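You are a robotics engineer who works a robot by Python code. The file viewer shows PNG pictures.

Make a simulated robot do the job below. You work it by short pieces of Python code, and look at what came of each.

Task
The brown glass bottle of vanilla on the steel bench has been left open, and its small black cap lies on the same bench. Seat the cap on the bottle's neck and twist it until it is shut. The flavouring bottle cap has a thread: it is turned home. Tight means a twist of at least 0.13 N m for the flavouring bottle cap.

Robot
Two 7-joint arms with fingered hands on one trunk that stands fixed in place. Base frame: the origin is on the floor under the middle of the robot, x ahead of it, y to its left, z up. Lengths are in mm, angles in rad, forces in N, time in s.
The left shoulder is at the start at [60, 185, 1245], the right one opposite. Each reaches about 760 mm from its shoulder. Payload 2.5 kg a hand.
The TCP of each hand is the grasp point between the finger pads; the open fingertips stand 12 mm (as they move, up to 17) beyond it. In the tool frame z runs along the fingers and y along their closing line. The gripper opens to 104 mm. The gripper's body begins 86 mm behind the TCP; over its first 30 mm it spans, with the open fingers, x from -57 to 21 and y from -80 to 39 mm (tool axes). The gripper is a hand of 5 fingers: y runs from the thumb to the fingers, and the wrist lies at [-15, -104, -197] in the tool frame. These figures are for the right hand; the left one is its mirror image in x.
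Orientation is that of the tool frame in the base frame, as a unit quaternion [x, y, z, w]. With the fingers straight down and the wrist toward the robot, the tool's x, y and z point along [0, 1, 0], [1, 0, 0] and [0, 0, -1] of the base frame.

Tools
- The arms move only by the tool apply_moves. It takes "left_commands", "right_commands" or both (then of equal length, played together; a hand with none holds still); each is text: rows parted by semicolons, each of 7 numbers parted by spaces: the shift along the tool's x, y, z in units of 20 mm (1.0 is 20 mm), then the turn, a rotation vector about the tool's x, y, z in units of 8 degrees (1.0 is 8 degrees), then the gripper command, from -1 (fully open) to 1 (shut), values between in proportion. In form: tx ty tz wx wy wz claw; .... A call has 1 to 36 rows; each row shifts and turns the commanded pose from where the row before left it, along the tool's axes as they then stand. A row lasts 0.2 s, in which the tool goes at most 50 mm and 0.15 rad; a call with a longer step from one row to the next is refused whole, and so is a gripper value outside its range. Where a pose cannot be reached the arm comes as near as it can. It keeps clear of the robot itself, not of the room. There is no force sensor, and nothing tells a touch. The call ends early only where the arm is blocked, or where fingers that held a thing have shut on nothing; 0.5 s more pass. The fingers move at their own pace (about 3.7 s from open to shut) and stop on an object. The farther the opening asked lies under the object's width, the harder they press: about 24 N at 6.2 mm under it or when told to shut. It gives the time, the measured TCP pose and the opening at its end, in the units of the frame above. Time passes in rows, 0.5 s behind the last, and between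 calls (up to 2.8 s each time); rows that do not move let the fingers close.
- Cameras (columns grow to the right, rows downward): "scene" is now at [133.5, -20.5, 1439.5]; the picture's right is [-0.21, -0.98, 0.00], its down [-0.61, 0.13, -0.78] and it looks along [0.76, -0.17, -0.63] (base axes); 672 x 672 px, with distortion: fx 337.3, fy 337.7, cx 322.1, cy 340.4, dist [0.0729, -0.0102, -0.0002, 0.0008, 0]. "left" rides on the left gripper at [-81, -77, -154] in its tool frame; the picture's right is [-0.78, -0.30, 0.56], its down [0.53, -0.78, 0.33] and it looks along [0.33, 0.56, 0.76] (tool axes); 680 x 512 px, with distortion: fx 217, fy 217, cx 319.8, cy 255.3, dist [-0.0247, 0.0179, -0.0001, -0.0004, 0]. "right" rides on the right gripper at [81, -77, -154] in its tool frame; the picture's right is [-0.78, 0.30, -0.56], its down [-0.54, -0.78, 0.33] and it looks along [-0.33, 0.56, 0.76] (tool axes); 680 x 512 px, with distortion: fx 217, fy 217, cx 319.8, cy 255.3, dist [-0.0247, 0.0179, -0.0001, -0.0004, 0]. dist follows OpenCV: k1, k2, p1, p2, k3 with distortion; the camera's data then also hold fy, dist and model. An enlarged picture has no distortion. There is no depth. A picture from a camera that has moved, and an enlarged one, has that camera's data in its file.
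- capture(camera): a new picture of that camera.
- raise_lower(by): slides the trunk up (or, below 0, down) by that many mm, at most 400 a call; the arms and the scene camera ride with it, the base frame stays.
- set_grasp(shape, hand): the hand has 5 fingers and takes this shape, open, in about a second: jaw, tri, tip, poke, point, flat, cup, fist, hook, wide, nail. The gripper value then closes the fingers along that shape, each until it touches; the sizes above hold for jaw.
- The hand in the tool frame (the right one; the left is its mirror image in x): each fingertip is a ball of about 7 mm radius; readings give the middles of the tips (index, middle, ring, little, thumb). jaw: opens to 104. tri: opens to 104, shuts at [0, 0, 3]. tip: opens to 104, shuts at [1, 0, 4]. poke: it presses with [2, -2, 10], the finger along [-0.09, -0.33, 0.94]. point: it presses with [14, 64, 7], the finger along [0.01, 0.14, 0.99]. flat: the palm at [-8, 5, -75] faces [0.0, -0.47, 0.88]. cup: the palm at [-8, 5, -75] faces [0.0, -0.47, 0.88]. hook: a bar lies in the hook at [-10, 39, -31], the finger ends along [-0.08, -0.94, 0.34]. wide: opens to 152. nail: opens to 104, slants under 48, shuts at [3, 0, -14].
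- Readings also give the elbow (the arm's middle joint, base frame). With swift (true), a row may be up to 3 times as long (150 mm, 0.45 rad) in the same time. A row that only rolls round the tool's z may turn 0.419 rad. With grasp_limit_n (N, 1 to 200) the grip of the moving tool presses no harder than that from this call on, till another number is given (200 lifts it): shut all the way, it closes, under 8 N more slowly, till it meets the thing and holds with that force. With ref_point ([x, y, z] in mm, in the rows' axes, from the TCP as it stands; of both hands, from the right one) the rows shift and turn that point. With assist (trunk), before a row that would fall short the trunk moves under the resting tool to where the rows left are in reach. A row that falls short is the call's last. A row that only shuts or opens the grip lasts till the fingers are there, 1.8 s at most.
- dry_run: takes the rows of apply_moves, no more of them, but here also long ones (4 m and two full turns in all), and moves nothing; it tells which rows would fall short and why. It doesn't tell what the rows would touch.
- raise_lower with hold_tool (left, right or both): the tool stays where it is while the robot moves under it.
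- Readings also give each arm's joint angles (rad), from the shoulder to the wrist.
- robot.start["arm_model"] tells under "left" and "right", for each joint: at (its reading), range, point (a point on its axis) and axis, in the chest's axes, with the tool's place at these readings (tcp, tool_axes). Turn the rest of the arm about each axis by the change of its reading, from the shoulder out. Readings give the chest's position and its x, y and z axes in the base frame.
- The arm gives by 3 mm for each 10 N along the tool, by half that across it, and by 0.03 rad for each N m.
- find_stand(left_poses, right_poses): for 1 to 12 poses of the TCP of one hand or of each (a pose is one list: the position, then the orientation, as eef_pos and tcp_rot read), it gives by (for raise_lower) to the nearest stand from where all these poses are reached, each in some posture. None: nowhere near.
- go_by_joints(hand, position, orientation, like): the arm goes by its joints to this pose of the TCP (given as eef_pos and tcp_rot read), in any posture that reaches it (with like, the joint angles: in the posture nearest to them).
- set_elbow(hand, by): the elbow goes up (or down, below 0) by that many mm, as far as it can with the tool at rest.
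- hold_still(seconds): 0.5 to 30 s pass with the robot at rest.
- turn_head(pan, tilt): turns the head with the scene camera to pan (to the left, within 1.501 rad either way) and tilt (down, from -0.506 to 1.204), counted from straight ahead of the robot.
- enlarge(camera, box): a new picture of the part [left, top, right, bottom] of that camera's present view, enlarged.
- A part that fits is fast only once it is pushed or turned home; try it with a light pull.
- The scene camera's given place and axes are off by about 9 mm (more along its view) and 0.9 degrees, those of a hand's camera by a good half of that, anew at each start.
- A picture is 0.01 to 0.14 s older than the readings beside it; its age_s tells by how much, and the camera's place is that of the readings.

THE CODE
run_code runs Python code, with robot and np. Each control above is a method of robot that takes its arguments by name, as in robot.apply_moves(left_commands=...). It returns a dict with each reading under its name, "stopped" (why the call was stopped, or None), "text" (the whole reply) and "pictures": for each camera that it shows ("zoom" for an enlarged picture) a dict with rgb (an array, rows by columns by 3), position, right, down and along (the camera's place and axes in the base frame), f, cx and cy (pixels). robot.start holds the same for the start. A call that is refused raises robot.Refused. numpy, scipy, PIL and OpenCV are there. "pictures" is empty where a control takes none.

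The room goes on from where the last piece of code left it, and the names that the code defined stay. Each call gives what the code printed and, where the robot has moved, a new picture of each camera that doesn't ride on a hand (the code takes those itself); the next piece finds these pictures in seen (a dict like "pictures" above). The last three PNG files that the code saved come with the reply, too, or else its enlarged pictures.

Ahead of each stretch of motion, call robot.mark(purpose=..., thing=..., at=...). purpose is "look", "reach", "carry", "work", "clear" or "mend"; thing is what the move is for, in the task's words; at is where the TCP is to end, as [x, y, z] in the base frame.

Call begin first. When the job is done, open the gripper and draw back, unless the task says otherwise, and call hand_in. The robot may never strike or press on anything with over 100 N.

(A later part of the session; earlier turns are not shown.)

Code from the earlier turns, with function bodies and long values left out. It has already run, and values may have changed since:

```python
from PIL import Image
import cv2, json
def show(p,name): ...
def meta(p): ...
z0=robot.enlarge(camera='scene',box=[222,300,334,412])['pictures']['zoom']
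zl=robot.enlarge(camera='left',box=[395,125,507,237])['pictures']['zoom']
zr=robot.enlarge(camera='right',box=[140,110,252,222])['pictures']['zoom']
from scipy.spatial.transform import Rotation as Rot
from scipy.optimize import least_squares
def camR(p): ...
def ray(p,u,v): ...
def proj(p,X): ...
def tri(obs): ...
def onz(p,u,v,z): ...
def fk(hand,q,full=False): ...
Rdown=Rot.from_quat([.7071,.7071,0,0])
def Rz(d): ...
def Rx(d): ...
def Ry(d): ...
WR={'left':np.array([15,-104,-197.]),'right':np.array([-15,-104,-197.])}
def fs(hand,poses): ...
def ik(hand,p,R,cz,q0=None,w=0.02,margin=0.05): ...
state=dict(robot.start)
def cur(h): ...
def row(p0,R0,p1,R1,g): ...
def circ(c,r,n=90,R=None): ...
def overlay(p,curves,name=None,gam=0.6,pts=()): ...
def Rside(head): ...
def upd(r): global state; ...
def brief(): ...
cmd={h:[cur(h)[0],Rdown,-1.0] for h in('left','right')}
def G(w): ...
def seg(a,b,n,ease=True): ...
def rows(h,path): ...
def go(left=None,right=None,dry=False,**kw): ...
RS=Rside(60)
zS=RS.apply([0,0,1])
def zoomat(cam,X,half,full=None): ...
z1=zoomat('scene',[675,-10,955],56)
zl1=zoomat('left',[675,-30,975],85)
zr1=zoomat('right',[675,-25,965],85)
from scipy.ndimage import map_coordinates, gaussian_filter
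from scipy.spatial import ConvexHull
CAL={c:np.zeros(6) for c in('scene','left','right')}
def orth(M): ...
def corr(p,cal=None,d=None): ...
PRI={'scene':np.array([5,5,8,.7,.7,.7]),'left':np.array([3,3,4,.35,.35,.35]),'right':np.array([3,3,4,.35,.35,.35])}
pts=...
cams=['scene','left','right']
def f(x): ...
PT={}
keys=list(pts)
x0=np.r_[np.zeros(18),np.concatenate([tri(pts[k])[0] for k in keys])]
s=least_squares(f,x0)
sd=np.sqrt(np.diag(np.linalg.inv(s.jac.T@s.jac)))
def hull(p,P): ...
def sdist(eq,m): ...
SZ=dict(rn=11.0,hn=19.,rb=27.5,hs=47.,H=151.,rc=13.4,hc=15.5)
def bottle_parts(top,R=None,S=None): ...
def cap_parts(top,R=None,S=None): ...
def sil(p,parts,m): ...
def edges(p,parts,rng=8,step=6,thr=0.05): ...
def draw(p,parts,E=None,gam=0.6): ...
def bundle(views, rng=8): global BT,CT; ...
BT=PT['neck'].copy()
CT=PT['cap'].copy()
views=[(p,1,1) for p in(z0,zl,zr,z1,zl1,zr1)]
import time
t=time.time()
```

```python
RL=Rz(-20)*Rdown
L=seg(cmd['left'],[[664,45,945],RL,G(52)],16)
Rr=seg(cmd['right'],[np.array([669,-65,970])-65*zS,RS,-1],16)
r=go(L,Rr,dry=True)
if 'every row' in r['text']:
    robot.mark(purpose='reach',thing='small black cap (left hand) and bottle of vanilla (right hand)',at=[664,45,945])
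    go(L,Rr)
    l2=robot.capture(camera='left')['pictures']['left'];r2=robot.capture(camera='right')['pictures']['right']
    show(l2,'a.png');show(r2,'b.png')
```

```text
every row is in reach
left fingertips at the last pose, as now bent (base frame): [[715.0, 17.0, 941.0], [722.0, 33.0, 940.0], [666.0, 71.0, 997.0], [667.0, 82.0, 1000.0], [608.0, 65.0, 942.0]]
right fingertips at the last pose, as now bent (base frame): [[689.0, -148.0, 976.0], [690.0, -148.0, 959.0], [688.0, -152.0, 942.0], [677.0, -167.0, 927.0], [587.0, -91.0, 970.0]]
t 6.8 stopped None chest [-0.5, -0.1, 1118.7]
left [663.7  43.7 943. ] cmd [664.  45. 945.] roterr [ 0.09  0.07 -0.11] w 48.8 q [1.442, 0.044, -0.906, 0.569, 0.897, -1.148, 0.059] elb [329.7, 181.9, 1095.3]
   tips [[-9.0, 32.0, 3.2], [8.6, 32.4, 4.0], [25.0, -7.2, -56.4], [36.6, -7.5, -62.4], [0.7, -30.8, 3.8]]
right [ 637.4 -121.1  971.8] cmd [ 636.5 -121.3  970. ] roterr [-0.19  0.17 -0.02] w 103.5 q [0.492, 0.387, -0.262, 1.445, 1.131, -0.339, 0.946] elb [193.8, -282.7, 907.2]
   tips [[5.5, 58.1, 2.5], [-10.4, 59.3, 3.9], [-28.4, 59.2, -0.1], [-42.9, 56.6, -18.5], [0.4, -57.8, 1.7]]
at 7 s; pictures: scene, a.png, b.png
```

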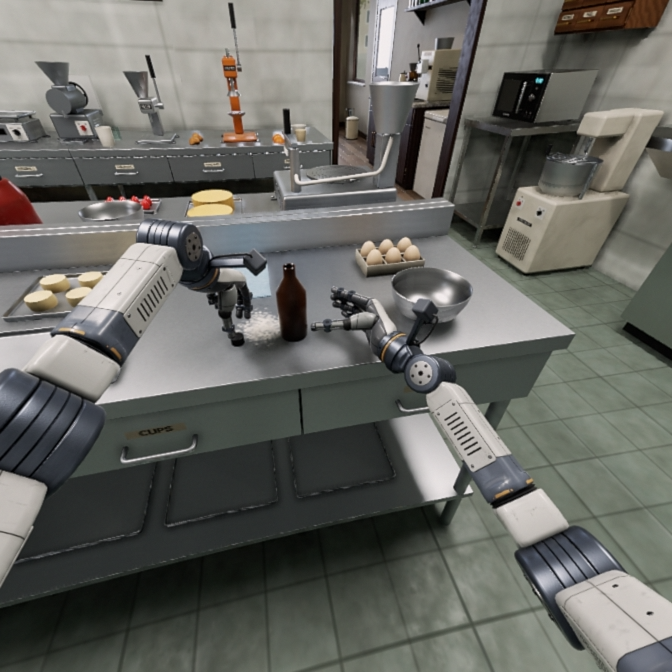

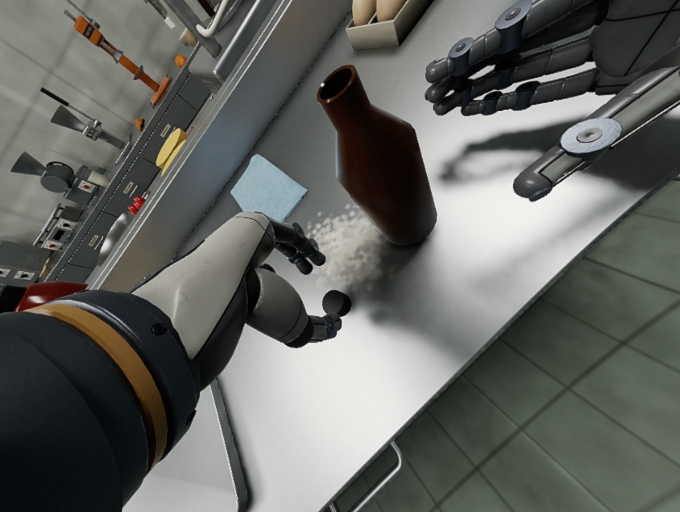

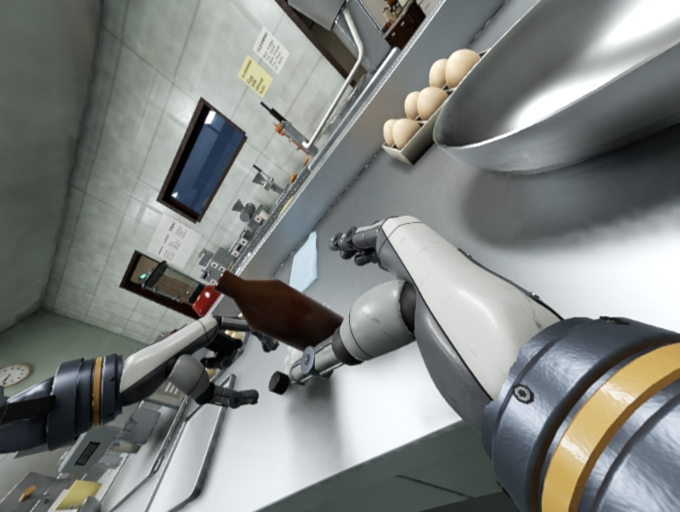

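```python
def tips(h):
    p,R=cur(h); return p+R.apply(np.array(state[h+'_fingertips']))
def upright(p,X,span,size=600):
    q=corr(p); o=np.array(q['position']); a=np.array(X,float)-o; D=np.linalg.norm(a); a/=D
    r=np.cross(a,[0,0,1.]); r/=np.linalg.norm(r); d=np.cross(a,r); f=size*D/span
    K1=np.array([[q['f'],0,q['cx']],[0,q['f'],q['cy']],[0,0,1]]);K2=np.array([[f,0,size/2],[0,f,size/2],[0,0,1]])
    Hm=K1@camR(q).T@np.c_[r,d,a]@np.linalg.inv(K2)
    im=cv2.warpPerspective(p['rgb'],Hm,(size,size),flags=cv2.INTER_CUBIC|cv2.WARP_INVERSE_MAP)
    return dict(rgb=im,position=o,right=r,down=d,along=a,f=f,cx=size/2,cy=size/2,cam='virt')
CAL['virt']=np.zeros(6)
def ball(c,r=7):
    k=np.arange(200);z=1-2*(k+.5)/200;a=k*2.39996;return np.array(c)+r*np.c_[np.sqrt(1-z*z)*np.cos(a),np.sqrt(1-z*z)*np.sin(a),z]
zl2b=zoomat('left',BT-[0,0,60],110,l2); zl2c=zoomat('left',CT+[0,0,25],55,l2); zr2c=zoomat('right',CT+[0,0,10],50,r2); zr2b=zoomat('right',BT-[0,0,65],70,r2)
T=[ball(t) for t in tips('left')[[0,1,4]]]+[ball(t) for t in tips('right')]
parts=bottle_parts(BT)+cap_parts(CT)+T
Image.fromarray(np.hstack([draw(zl2b,parts),draw(zl2c,parts)])).save('a.png')
Image.fromarray(np.hstack([draw(zr2b,parts),draw(zr2c,parts)])).save('b.png')
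```

```text
at 7 s; pictures: a.png, b.png
```

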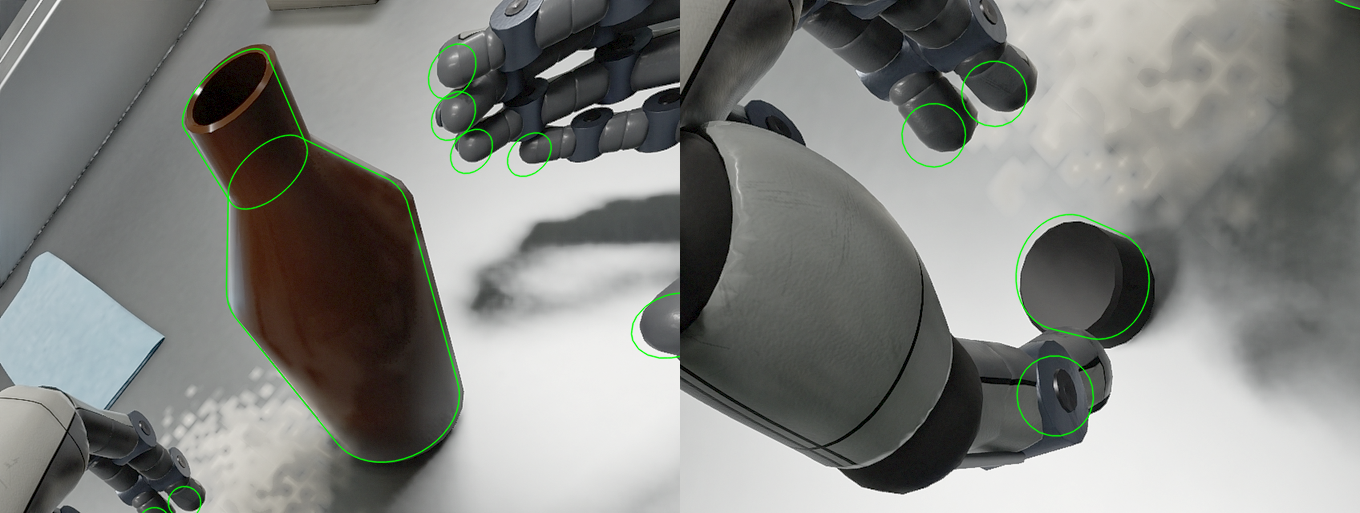

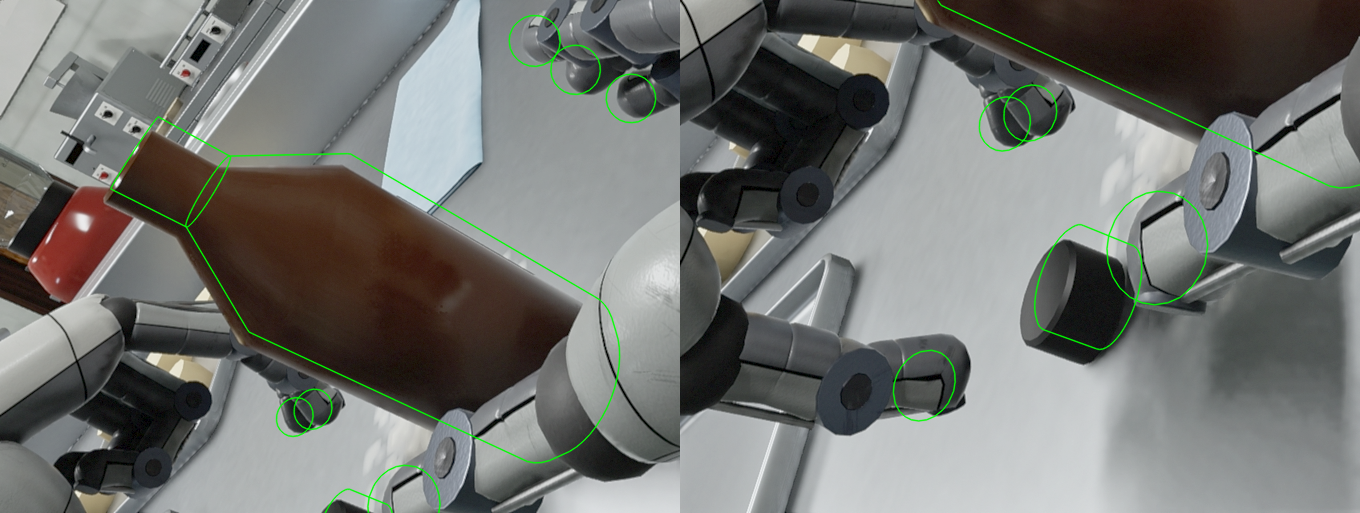

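```python
pts['neck']+=[(zl2b,229.5,89),(zr2b,128,167)];pts['cap']+=[(zl2c,391,277),(zr2c,366,292)];pts['cloth_nr']+=[(zl2b,164,339),(zr2b,482,164)]
v0=[(p,1,1) for p in(z0,zl,zr,z1,zl1,zr1)]
bundle(v0+[(p,0,0) for p in(zl2b,zr2b,zl2c,zr2c)],6)
views=v0+[(zl2b,1,0),(zr2b,1,0),(zl2c,0,1),(zr2c,0,1)]
bundle(views,5)
parts=bottle_parts(BT)+cap_parts(CT)+T
Image.fromarray(np.hstack([draw(zl2b,parts),draw(zl2c,parts)])).save('a.png')
Image.fromarray(np.hstack([draw(zr2b,parts),draw(zr2c,parts)])).save('b.png')
for p,_,_ in views: print(p['cam'],p['d'].round(2))
z2=zoomat('scene',[660,-20,960],70); Image.fromarray(draw(z2,parts)).save('c.png')
```

```text
scene [ -0.67   3.33 -14.54   0.12  -1.26  -0.59] [1.99 2.27 2.45 0.18 0.16 0.13]
left [ -1.06   1.41 -11.49  -0.32   0.62  -0.14] [1.54 1.57 1.91 0.17 0.1  0.16]
right [-4.24 -4.66  1.21 -0.58  0.16  0.2 ] [1.23 1.65 2.15 0.17 0.11 0.14]
BT [ 665.2  -61.8 1049.3] CT [662.   49.5 915.3] [2.7 1.1 1.1 2.7 1.3] {'rn': np.float64(10.75), 'hn': np.float64(21.59), 'rb': np.float64(27.67), 'hs': np.float64(50.3), 'H': np.float64(151.62), 'rc': np.float64(12.74), 'hc': np.float64(17.63)} bench 897.6 rms 0.61 [821.6  71.1 899. ]
scene [ -1.37   2.96 -12.33   0.16  -1.17  -0.47] [1.82 2.08 2.27 0.18 0.15 0.12]
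left [ -0.91   0.18 -10.42  -0.22   0.76  -0.03] [1.2  1.49 1.79 0.15 0.09 0.13]
right [-4.65 -4.14  1.54 -0.51  0.23  0.4 ] [1.09 1.39 1.86 0.16 0.1  0.1 ]
BT [ 664.9  -62.5 1050.1] CT [661.8  48.3 917.1] [2.3 0.8 0.9 2.4 1. ] {'rn': np.float64(10.68), 'hn': np.float64(21.18), 'rb': np.float64(27.57), 'hs': np.float64(50.14), 'H': np.float64(150.69), 'rc': np.float64(12.68), 'hc': np.float64(17.7)} bench 899.4 rms 0.58 [820.3  69.3 901.3]
scene [-0.07  0.02 -0.14 -0.   -0.01 -0.01]
left [-0.11  0.03 -0.12 -0.01 -0.03  0.04]
right [-0.16 -0.03  0.84 -0.   -0.    0.05]
scene [0.05 0.03 0.07 0.   0.   0.01]
left [ 0.49  0.02 -0.32 -0.    0.01  0.01]
right [-0.14  0.06 -1.06 -0.04  0.01 -0.07]
left [-0.06 -0.36  0.26  0.01  0.07 -0.06]
right [-0.13 -0.22 -0.4   0.   -0.04  0.05]
left [-0.34  0.31  0.02 -0.01 -0.01  0.  ]
right [ 0.26  0.02  0.59  0.01  0.04 -0.01]
at 7 s; pictures: a.png, b.png, c.png
```

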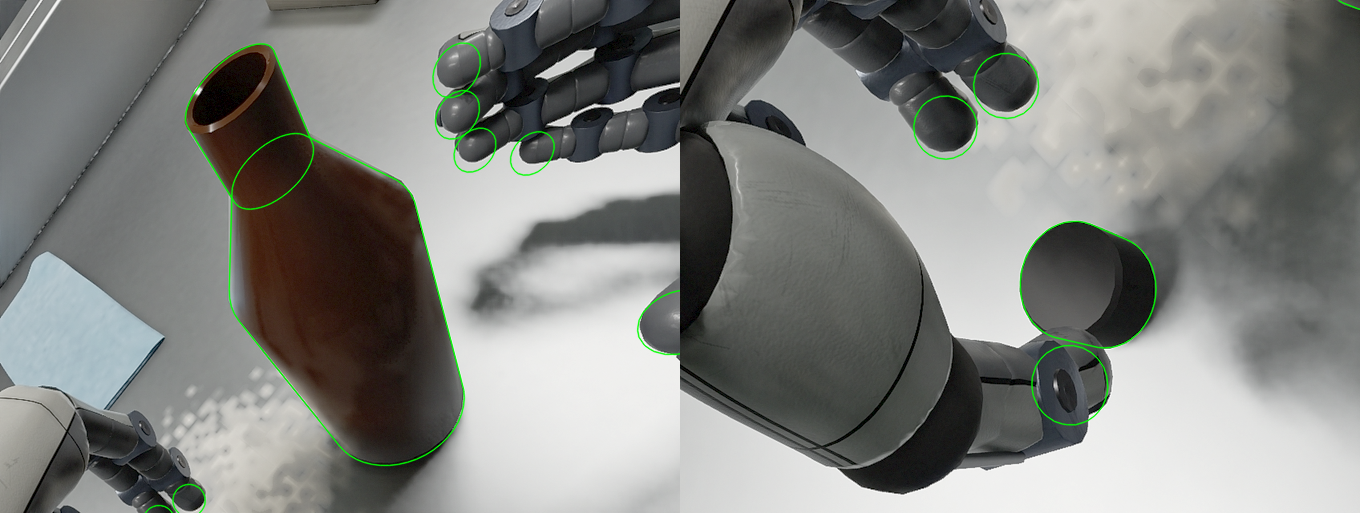

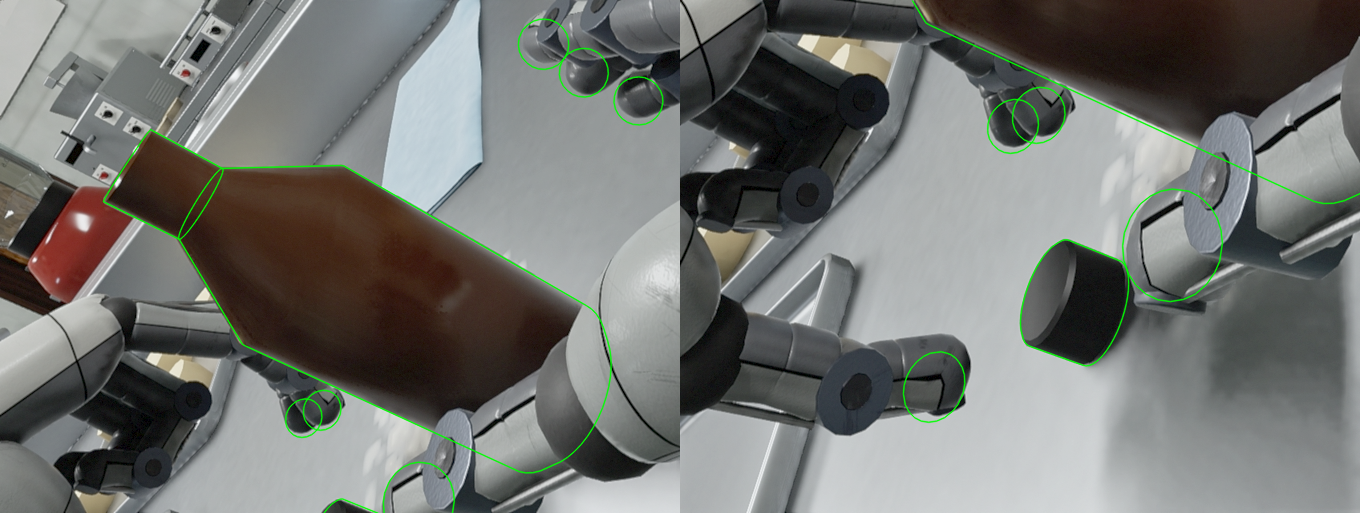

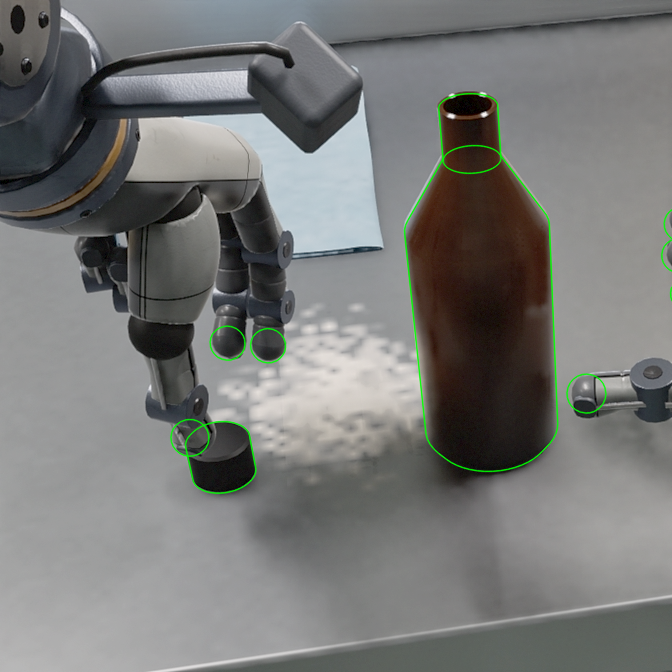

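```python
BT0=BT.copy()
robot.mark(purpose='reach',thing='small black cap (left hand) and bottle of vanilla (right hand)',at=[660,49,915])
L=seg(cmd['left'],[[660.1,50.1,916.8],RL,G(40)],7)
Rr=seg(cmd['right'],[np.array([664.5,-62.3,970]),RS,G(76)],7)
go(L,Rr)
def look(X,span=110,cams_=('right','left','scene'),parts=(),name='a.png',size=520,gam=0.6):
    out={};ims=[]
    for c in cams_:
        f=robot.capture(camera=c)['pictures'][c]; f['cam']=c
        uv=proj(corr(f),ball(X,span/2)); lo,hi=uv.min(0),uv.max(0); H,W=f['rgb'].shape[:2]
        half=max((hi[1]-lo[1])/2,(hi[0]-lo[0])/2*H/W,H/12)*1.0; u,v=(lo+hi)/2; hw=half*W/H
        u=np.clip(u,hw,W-hw);v=np.clip(v,half,H-half)
        z=robot.enlarge(camera=c,box=[int(round(u-hw)),int(round(v-half)),int(round(u+hw)),int(round(v+half))])['pictures']['zoom']
        z['cam']=c; z['st']={h:cur(h) for h in('left','right')}; z['full']=f; out[c]=z
        ims.append(draw(upright(z,X,span,size),parts,gam=gam))
    if name: Image.fromarray(np.hstack(ims)).save(name)
    return out
V=look(CT,90,parts=cap_parts(CT)+[ball(t) for t in tips('left')[[0,1,4]]])
```

```text
t 8.7 stopped None chest [-0.5, -0.2, 1118.7]
left [659.   48.1 916. ] cmd [660.1  50.1 916.8] roterr [ 0.09  0.07 -0.04] w 41.1 q [1.36, 0.091, -0.913, 0.668, 0.871, -1.127, 0.096] elb [326.1, 195.7, 1075.4]
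   tips [[-9.1, 27.7, 3.5], [9.8, 27.7, 4.7], [24.5, -6.5, -55.4], [36.3, -8.1, -61.3], [-0.1, -28.6, 3.3]]
right [664.  -62.8 969.6] cmd [664.5 -62.3 970. ] roterr [-0.19  0.17 -0.02] w 74.3 q [0.59, 0.192, -0.281, 1.3, 0.937, -0.318, 0.977] elb [223.5, -234.5, 909.4]
   tips [[6.0, 46.0, 3.8], [-10.8, 45.8, 4.2], [-27.0, 46.0, 0.3], [-43.1, 44.8, -13.1], [0.3, -43.4, 3.0]]
at 9 s; pictures: scene, a.png
```

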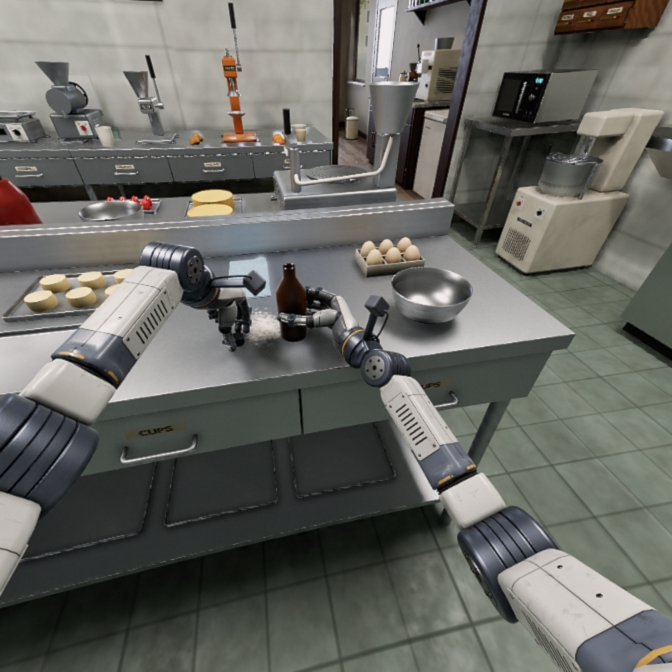

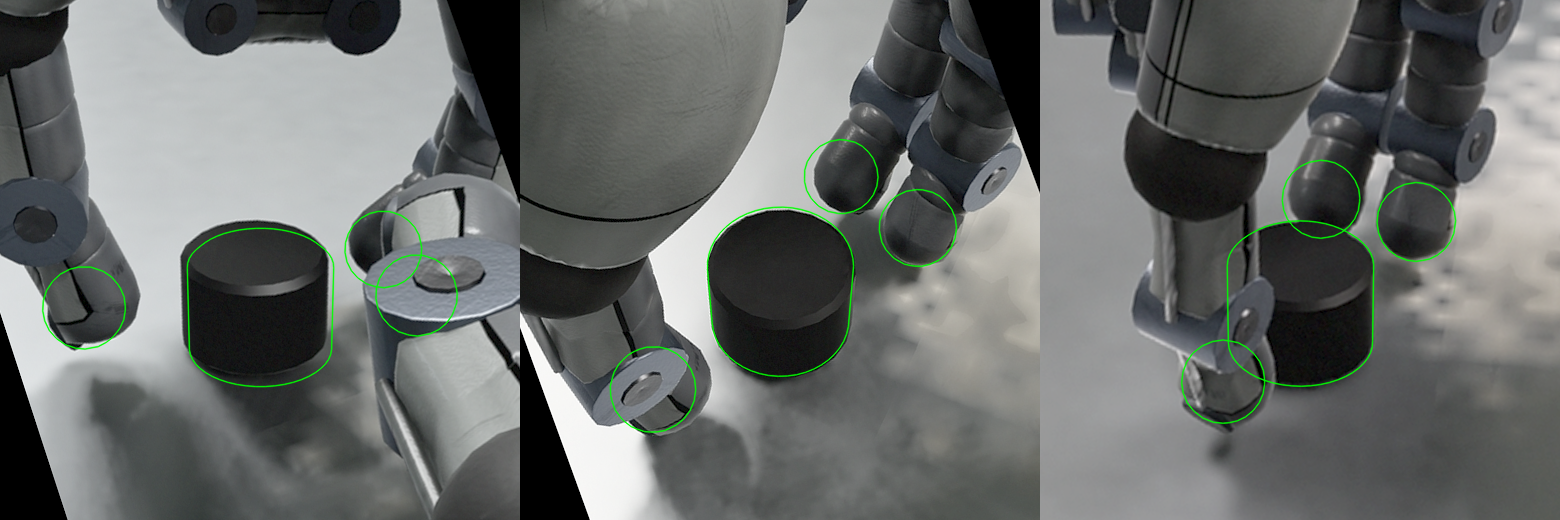

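```python
pL=cmd['left'][0]+[1.0,0.3,-2.5]
L=[[pL,RL,G(34)]]+[[pL,RL,1.0]]*2
Rr=[[cmd['right'][0],RS,G(66)]]+[[cmd['right'][0],RS,1.0]]*2
go(L,Rr,grasp_limit_n=16)
V=look(CT,90,parts=cap_parts(CT))
Vb=look(BT-[0,0,70],200,parts=bottle_parts(BT),name='b.png')
```

```text
t 10.8 stopped None chest [-0.5, -0.2, 1118.7]
left [661.3  50.4 914.5] cmd [661.1  50.4 914.3] roterr [ 0.09  0.07 -0.04] w 18.9 q [1.36, 0.086, -0.913, 0.649, 0.873, -1.117, 0.086] elb [329.5, 195.7, 1076.6]
   tips [[-9.1, 15.0, 3.7], [8.7, 15.9, 2.8], [24.4, -7.3, -62.4], [36.2, -7.3, -67.2], [-1.0, -18.0, 2.8]]
right [663.9 -62.9 969.7] cmd [664.5 -62.3 970. ] roterr [-0.19  0.17 -0.02] w 46.7 q [0.59, 0.194, -0.283, 1.3, 0.941, -0.316, 0.976] elb [224.1, -232.9, 907.9]
   tips [[6.9, 31.3, 3.5], [-11.4, 31.7, 4.4], [-27.6, 32.9, 0.1], [-42.8, 28.5, -11.2], [-0.1, -33.3, 2.5]]
Traceback (most recent call last):
  File "code16", line 7, in <module>
    Vb=look(BT-[0,0,70],200,parts=bottle_parts(BT),name='b.png')
  File "code15", line 14, in look
    z=robot.enlarge(camera=c,box=[int(round(u-hw)),int(round(v-half)),int(round(u+hw)),int(round(v+half))])['pictures']['zoom']
      ~~~~~~~~~~~~~^^^^^^^^^^^^^^^^^^^^^^^^^^^^^^^^^^^^^^^^^^^^^^^^^^^^^^^^^^^^^^^^^^^^^^^^^^^^^^^^^^^^^^^^
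Refused: -784 is not a number from 0 to 680
at 11 s; pictures: scene, a.png
```

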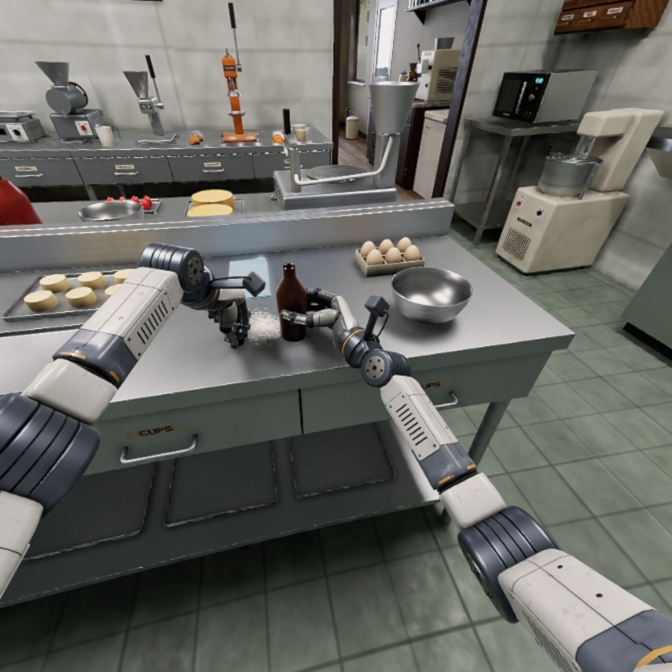

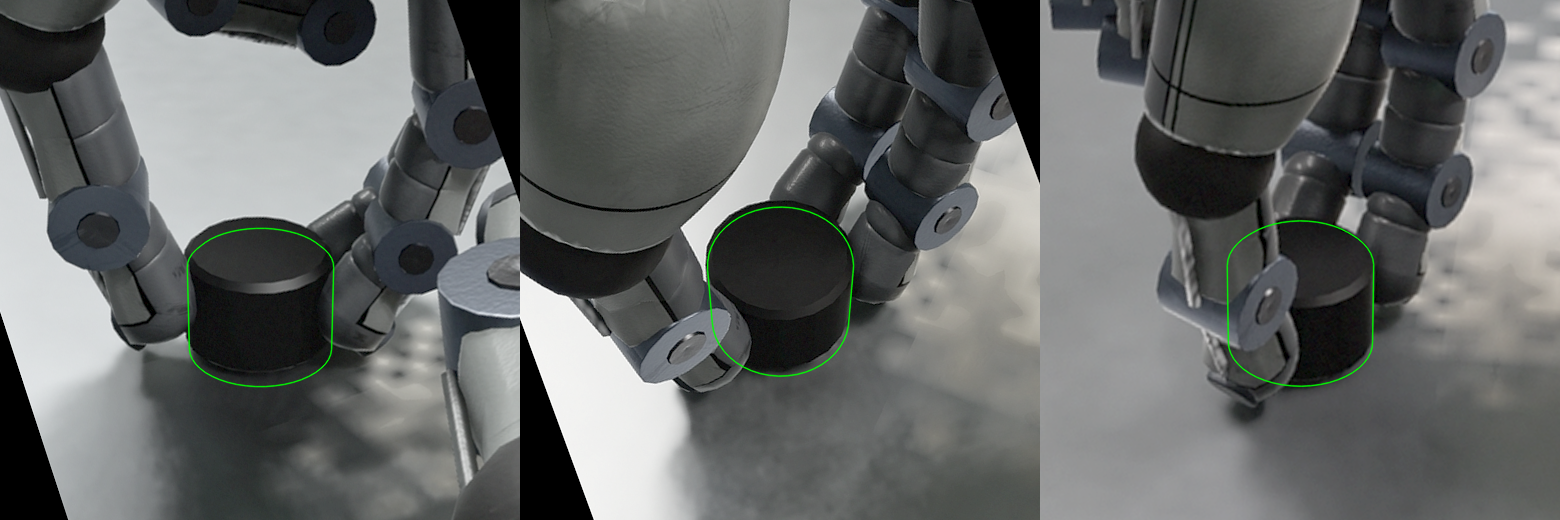

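```python
def look(X,span=110,cams_=('right','left','scene'),parts=(),name='a.png',size=520,gam=0.6):
    out={};ims=[]
    for c in cams_:
        f=robot.capture(camera=c)['pictures'][c]; f['cam']=c; H,W=f['rgb'].shape[:2]
        uv=np.clip(proj(corr(f),ball(X,span/2)),0,[W,H]); lo,hi=uv.min(0),uv.max(0)
        half=min(max((hi[1]-lo[1])/2,(hi[0]-lo[0])/2*H/W,H/12),H/2); u,v=(lo+hi)/2; hw=half*W/H
        u=np.clip(u,hw,W-hw);v=np.clip(v,half,H-half)
        z=robot.enlarge(camera=c,box=[int(round(u-hw)),int(round(v-half)),int(round(u+hw)),int(round(v+half))])['pictures']['zoom']
        z['cam']=c; z['st']={h:cur(h) for h in('left','right')}; z['full']=f; out[c]=z
        z['up']=upright(z,X,span,size); ims.append(draw(z['up'],parts,gam=gam))
    if name: Image.fromarray(np.hstack(ims)).save(name)
    return out
Vb=look(BT-[0,0,70],200,cams_=('right','scene'),parts=bottle_parts(BT),name='b.png',size=700)
# plan: where to twist
for P in ([605,50,1045],[605,70,1045],[602,90,1045]):
    for cz in (1119,1180):
        ok=[y for y in range(-100,90,5) if np.linalg.norm(np.array(P)+(Rz(y)*Rdown).apply(WR['left'])-[60,185,cz])<522]
        q=np.array(state['left_joint angles'])
        for y in range(0,max(ok)+1,10): q,a,b=ik('left',P,Rz(y)*Rdown,cz,q)
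        print(P,cz,min(ok),max(ok),q.round(2),round(a,1))
for p,uv in[(zl1,(512,512)),(zl1,(680,418)),(zr1,(0,390)),(zr1,(197,512))]: print(onz(corr(p),*uv,900).round(1))
```

```text
[605, 50, 1045] 1119 -55 45 [ 1.62 -0.09 -0.99  0.74  0.49 -1.83  1.22] 0.0
[605, 50, 1045] 1180 -65 55 [ 1.51 -0.14 -0.99  0.68  0.38 -1.82  1.4 ] 0.0
[605, 70, 1045] 1119 -60 50 [ 1.65 -0.11 -0.99  0.62  0.46 -1.86  1.31] 0.0
[605, 70, 1045] 1180 -65 55 [ 1.48 -0.06 -0.98  0.78  0.38 -1.85  1.38] 0.0
[602, 90, 1045] 1119 -60 55 [ 1.62 -0.03 -0.98  0.76  0.46 -1.91  1.31] 0.0
[602, 90, 1045] 1180 -65 65 [ 1.5  -0.08 -0.96  0.69  0.35 -1.9   1.48] 0.0
[552.4 -34.8 900. ]
[ 551.5 -101.   900. ]
[552.4  38.2 900. ]
[552.7 -40.7 900. ]
at 11 s; pictures: b.png
```

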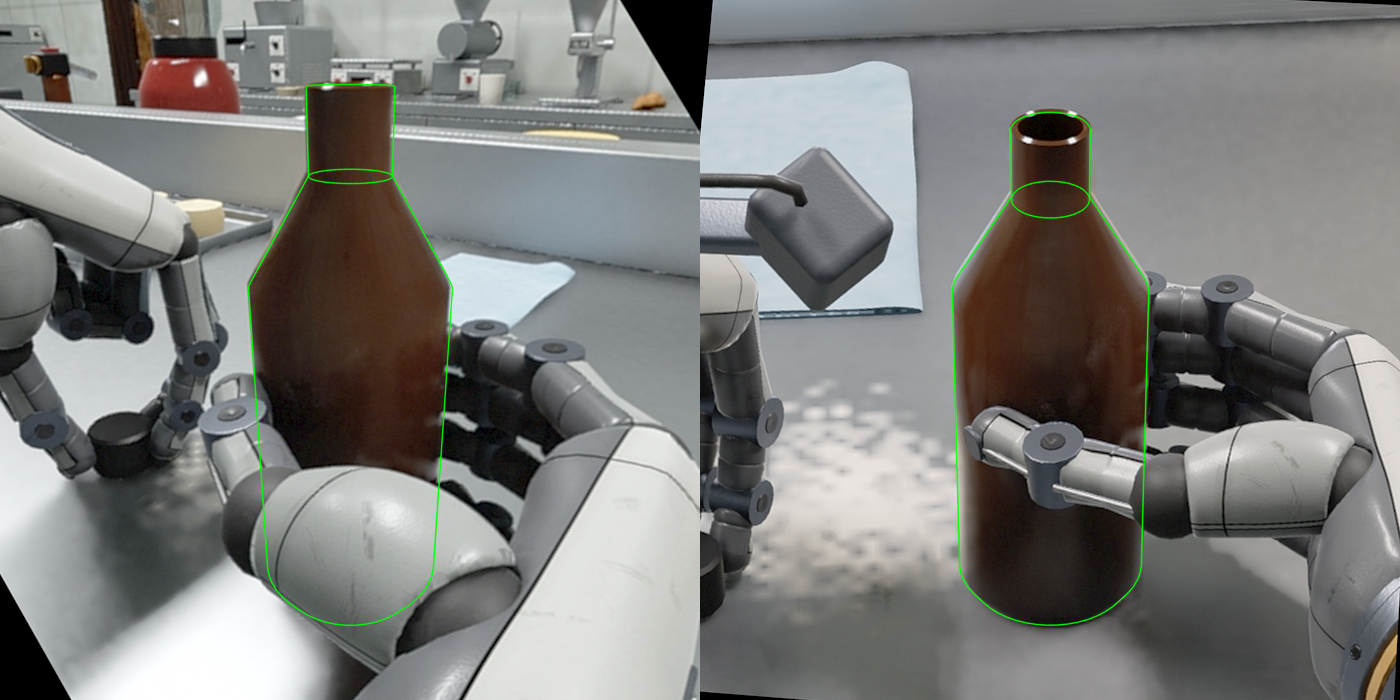

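```python
from scipy.interpolate import PchipInterpolator
def spline(keys,base):
    # keys: (row, x,y,z, yaw, grip)
    K=np.array(keys,float); K=np.r_[[np.r_[K[0,0]-1,K[0,1:]]],K,[np.r_[K[-1,0]+1,K[-1,1:]]]]
    f=PchipInterpolator(K[:,0],K[:,1:]); return [[v[:3],Rz(v[3])*base,float(np.clip(v[4],-1,1))] for v in f(np.arange(1,int(K[-2,0])+1))]
RS0=Rside(0)
pl=cmd['left'][0];pr=cmd['right'][0].copy(); HOME_R=pr.copy()
L=spline([(0,*pl,-20,1),(3,pl[0]-4,pl[1]+1,pl[2]+40,-19,1),(9,622,58,1085,12,1),(16,597,60,1090,50,1),(20,597,60,1090,50,1),(22,597,60,1082,50,1)],Rdown)
Rr=spline([(0,*pr,60,1),(5,*pr,60,1),(8,pr[0]-1,pr[1]+2,pr[2]+9,60,1),(18,598,58,pr[2]+9,72,1),(22,597,60,pr[2]-0.5,72,1)],RS0)
r=go(L,Rr,dry=True)
if 'every row' in r['text']:
    robot.mark(purpose='carry',thing='small black cap (left hand) and bottle of vanilla (right hand)',at=[597,60,1082])
    go(L,Rr)
    BT=np.array([597,60,1050.]);CT=np.array([597,60,1086.])
    V=look(BT+[0,0,10],110,parts=cap_parts(CT)+bottle_parts(BT))
    Vb=look(BT-[0,0,60],220,parts=bottle_parts(BT),name='b.png')
```

```text
every row is in reach
left fingertips at the last pose, as now bent (base frame): [[613.0, 65.0, 1077.0], [600.0, 78.0, 1078.0], [574.0, 70.0, 1143.0], [565.0, 77.0, 1148.0], [585.0, 46.0, 1078.0]]
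right fingertips at the last pose, as now bent (base frame): [[628.0, 53.0, 975.0], [628.0, 53.0, 958.0], [629.0, 49.0, 941.0], [620.0, 39.0, 926.0], [567.0, 72.0, 969.0]]
t 15.6 stopped None chest [-1.4, -0.3, 1119.9]
left [ 597.3   59.8 1081.6] cmd [ 597.   60. 1082.] roterr [ 0.07 -0.15  0.12] w 17.9 q [1.84, -0.133, -1.335, 0.529, 0.864, -1.824, 1.361] elb [312.4, 128.2, 1193.9]
   tips [[-8.3, 15.6, 4.1], [8.7, 15.9, 2.8], [25.1, -5.5, -65.5], [37.0, -5.4, -69.6], [0.2, -17.1, 2.8]]
right [597.2  58.9 970.3] cmd [597.   60.  969.5] roterr [-0.08  0.24 -0.19] w 46.5 q [0.496, 0.073, -0.419, 1.47, 0.778, -0.37, 1.091] elb [204.9, -198.3, 891.7]
   tips [[6.9, 31.3, 3.5], [-12.3, 31.5, 4.2], [-28.1, 31.3, 0.6], [-42.8, 28.5, -11.2], [0.1, -31.9, 3.3]]
at 16 s; pictures: scene, a.png, b.png
```

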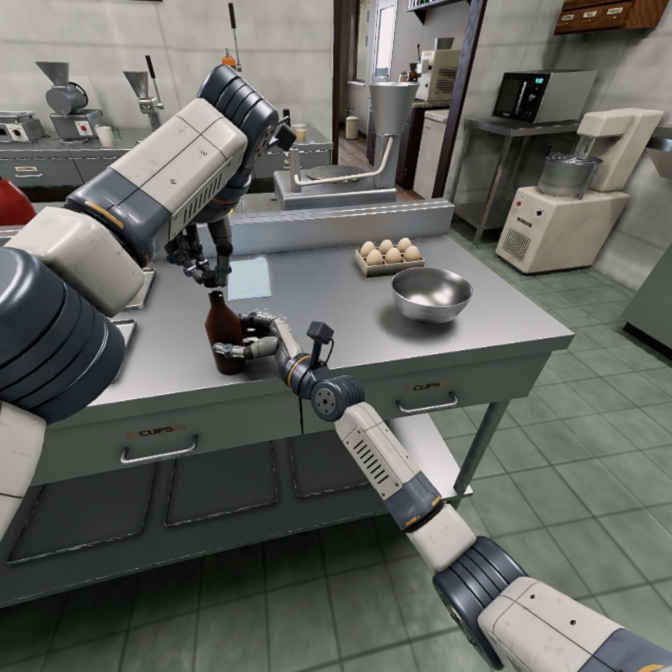

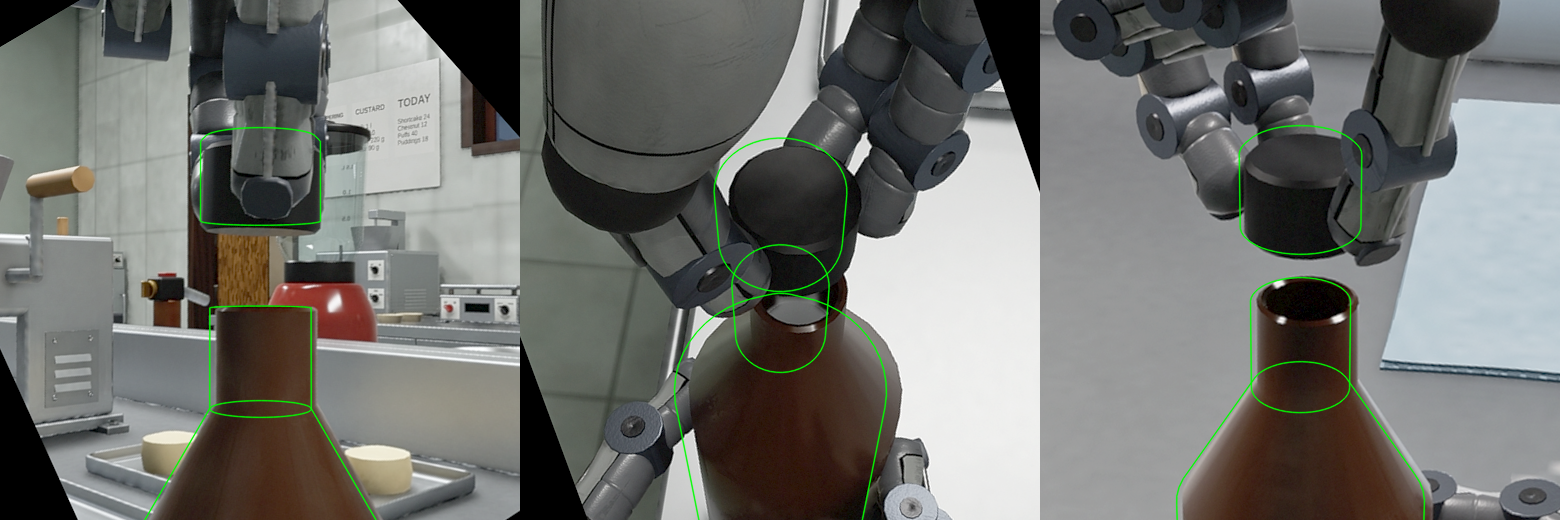

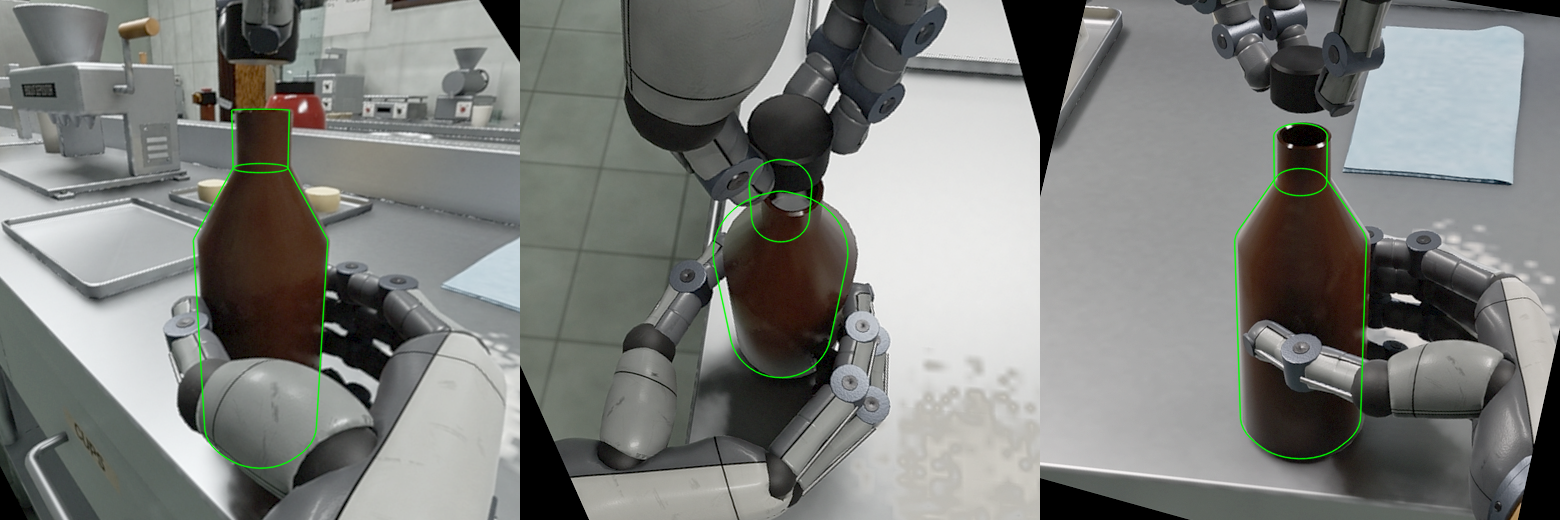

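```python
V=look([599,59,1058],72,size=600,gam=0.5)
for c in V: u=V[c]['up']; print(c,np.round(u['position'],1),u['right'].round(2),u['along'].round(2))
```

```text
right [ 480.9  -61.4 1056.3] [ 0.71 -0.7   0.  ] [0.7  0.71 0.01]
left [ 607.9  -57.8 1243.1] [ 1.    0.08 -0.  ] [-0.04  0.53 -0.84]
scene [ 122.7  -16.6 1319.7] [ 0.16 -0.99  0.  ] [ 0.87  0.14 -0.48]
at 16 s; pictures: a.png
```

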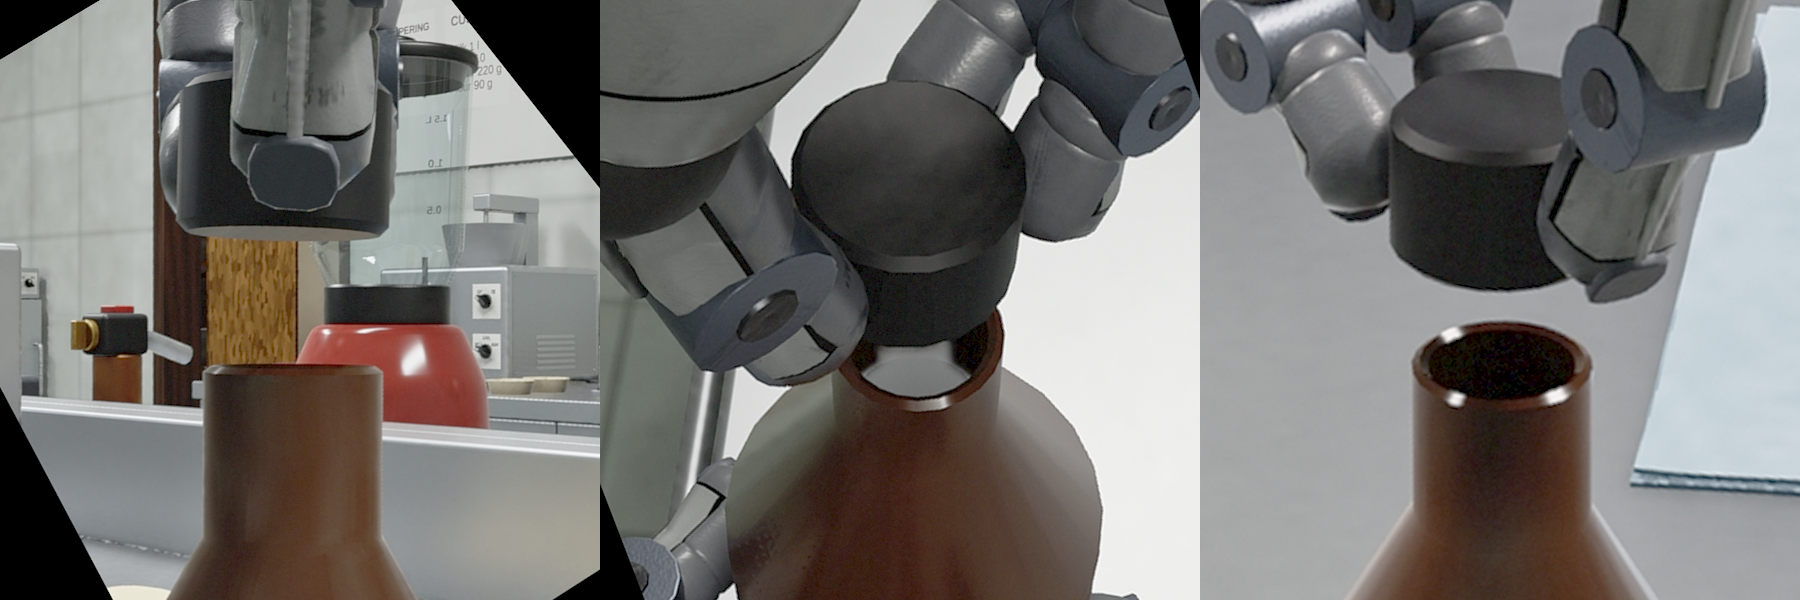

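```python
pl=cmd['left'][0].copy()
L=spline([(0,*pl,50,1),(2,pl[0]+1.35,pl[1]-.45,pl[2]-9,50,1),(6,pl[0]+1.35,pl[1]-.45,pl[2]-20,50,1)],Rdown)
robot.mark(purpose='carry',thing='small black cap',at=L[-1][0].round(1).tolist())
go(L)
XN=[599,59,1048]
V=look(XN,72,size=600,gam=0.5)
```

```text
t 17.0 stopped None chest [-1.5, -0.2, 1119.0]
left [ 597.4   58.8 1066.5] cmd [ 598.4   59.6 1062. ] roterr [-0.02 -0.72  0.23] w 17.9 q [1.827, -0.103, -1.424, 0.588, 0.944, -1.798, 1.421] elb [316.5, 137.2, 1190.4]
   tips [[-8.3, 15.6, 4.1], [8.7, 15.9, 2.8], [25.1, -5.5, -65.5], [37.0, -5.4, -69.6], [0.2, -17.1, 2.8]]
right [596.8  59.1 970.1] cmd [597.   60.  969.5] roterr [-0.18 -0.03 -0.12] w 46.6 q [0.497, 0.075, -0.422, 1.466, 0.782, -0.365, 1.087] elb [205.4, -199.2, 891.6]
   tips [[4.1, 31.4, 3.9], [-11.1, 30.8, 4.4], [-28.1, 31.3, 0.6], [-42.8, 28.5, -11.2], [1.6, -32.4, 3.6]]
at 17 s; pictures: scene, a.png
```

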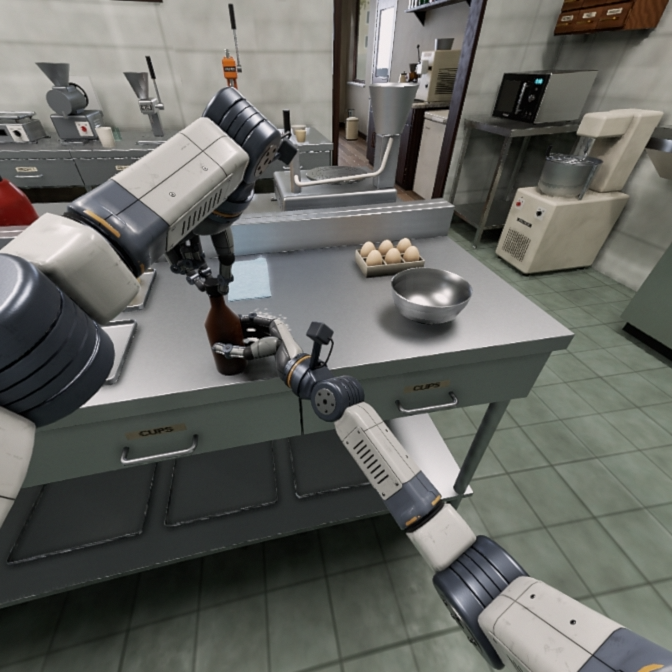

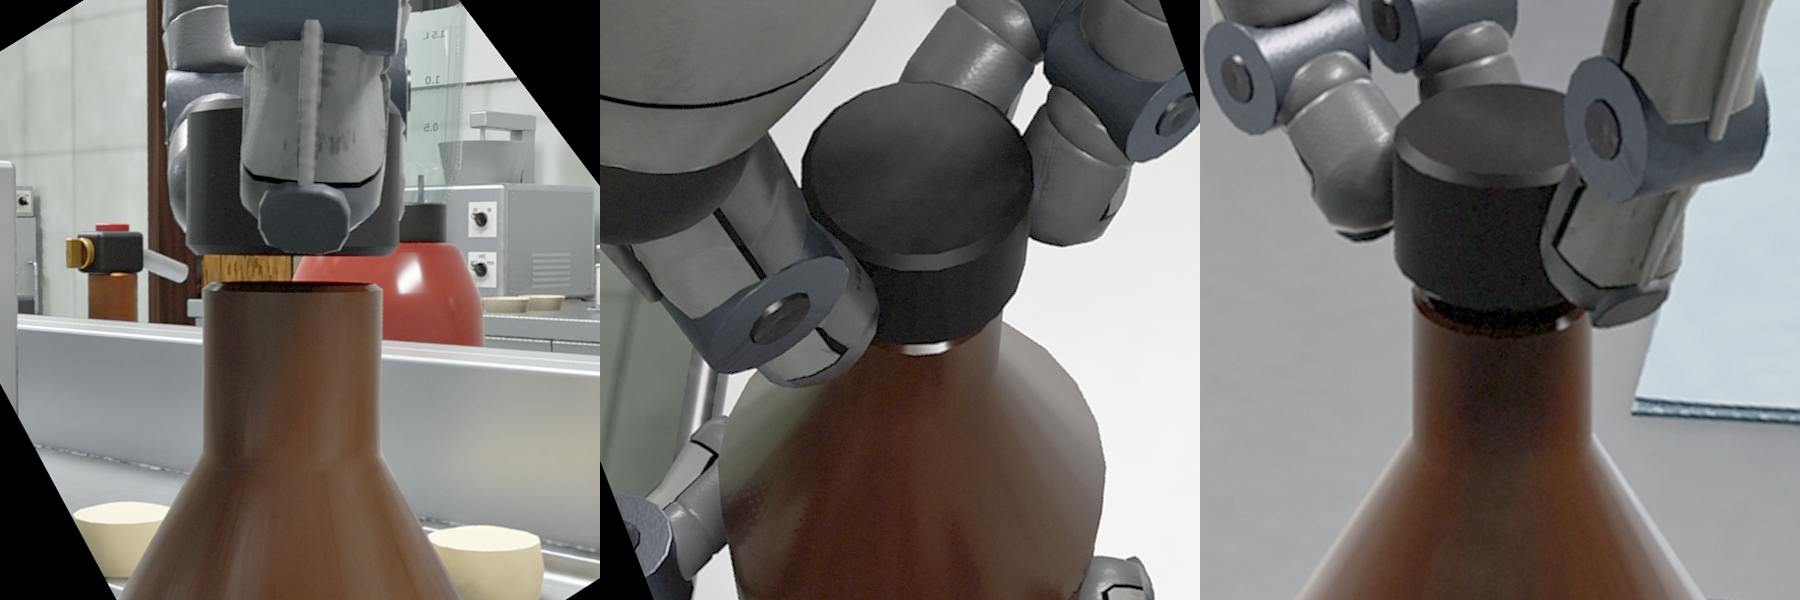

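```python
AX=np.array([599.6,60.3]); 
OFF=(cmd['left'][1]).inv().apply(np.r_[AX-cmd['left'][0][:2],0]); print(OFF)
def at(yaw,z,g): 
    R=Rz(yaw)*Rdown; return [np.r_[AX,z]-R.apply(OFF),R,g]
def twist(y0,y1,z0_,z1_,g,step=8.4,zrows=3):
    n=int(np.ceil(abs(y1-y0)/step+1)); w=np.ones(n); w[0]=w[-1]=0.5; s=np.cumsum(w)/w.sum()
    return [at(y0+(y1-y0)*t,z0_+(z1_-z0_)*min(1,(i+1)/zrows),g) for i,t in enumerate(s)]
HIST=[V]
L=twist(50,-58,1062,1065,1)
r=go(L,dry=True)
if 'every row' in r['text']:
    robot.mark(purpose='work',thing='small black cap',at=L[-1][0].round(1).tolist())
    go(L); V=look(XN,72,size=600,gam=0.5); HIST.append(V)
```

```text
[-0.47546485  1.37801784  0.        ]
every row is in reach
left fingertips at the last pose, as now bent (base frame): [[600.0, 44.0, 1059.0], [615.0, 53.0, 1060.0], [618.0, 79.0, 1128.0], [628.0, 85.0, 1133.0], [590.0, 76.0, 1060.0]]
t 20.3 stopped None chest [-1.0, -0.2, 1118.6]
left [ 599.4   59.5 1065.3] cmd [ 599.3   61.7 1065. ] roterr [-0.36  0.02  0.05] w 18.3 q [1.714, 0.215, -1.086, 0.614, 1.597, -1.445, -0.597] elb [326.3, 227.6, 1165.5]
   tips [[-8.3, 15.6, 4.1], [9.0, 15.3, 3.0], [25.1, -5.5, -65.5], [37.0, -5.4, -69.6], [0.2, -17.1, 2.8]]
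right [597.2  59.  970.3] cmd [597.   60.  969.5] roterr [-0.21  0.15 -0.19] w 46.6 q [0.496, 0.072, -0.417, 1.468, 0.777, -0.37, 1.091] elb [204.5, -196.7, 888.8]
   tips [[4.1, 31.4, 3.9], [-11.1, 30.8, 4.4], [-28.1, 31.3, 0.6], [-42.8, 28.5, -11.2], [1.0, -32.1, 3.2]]
at 20 s; pictures: scene, a.png
```

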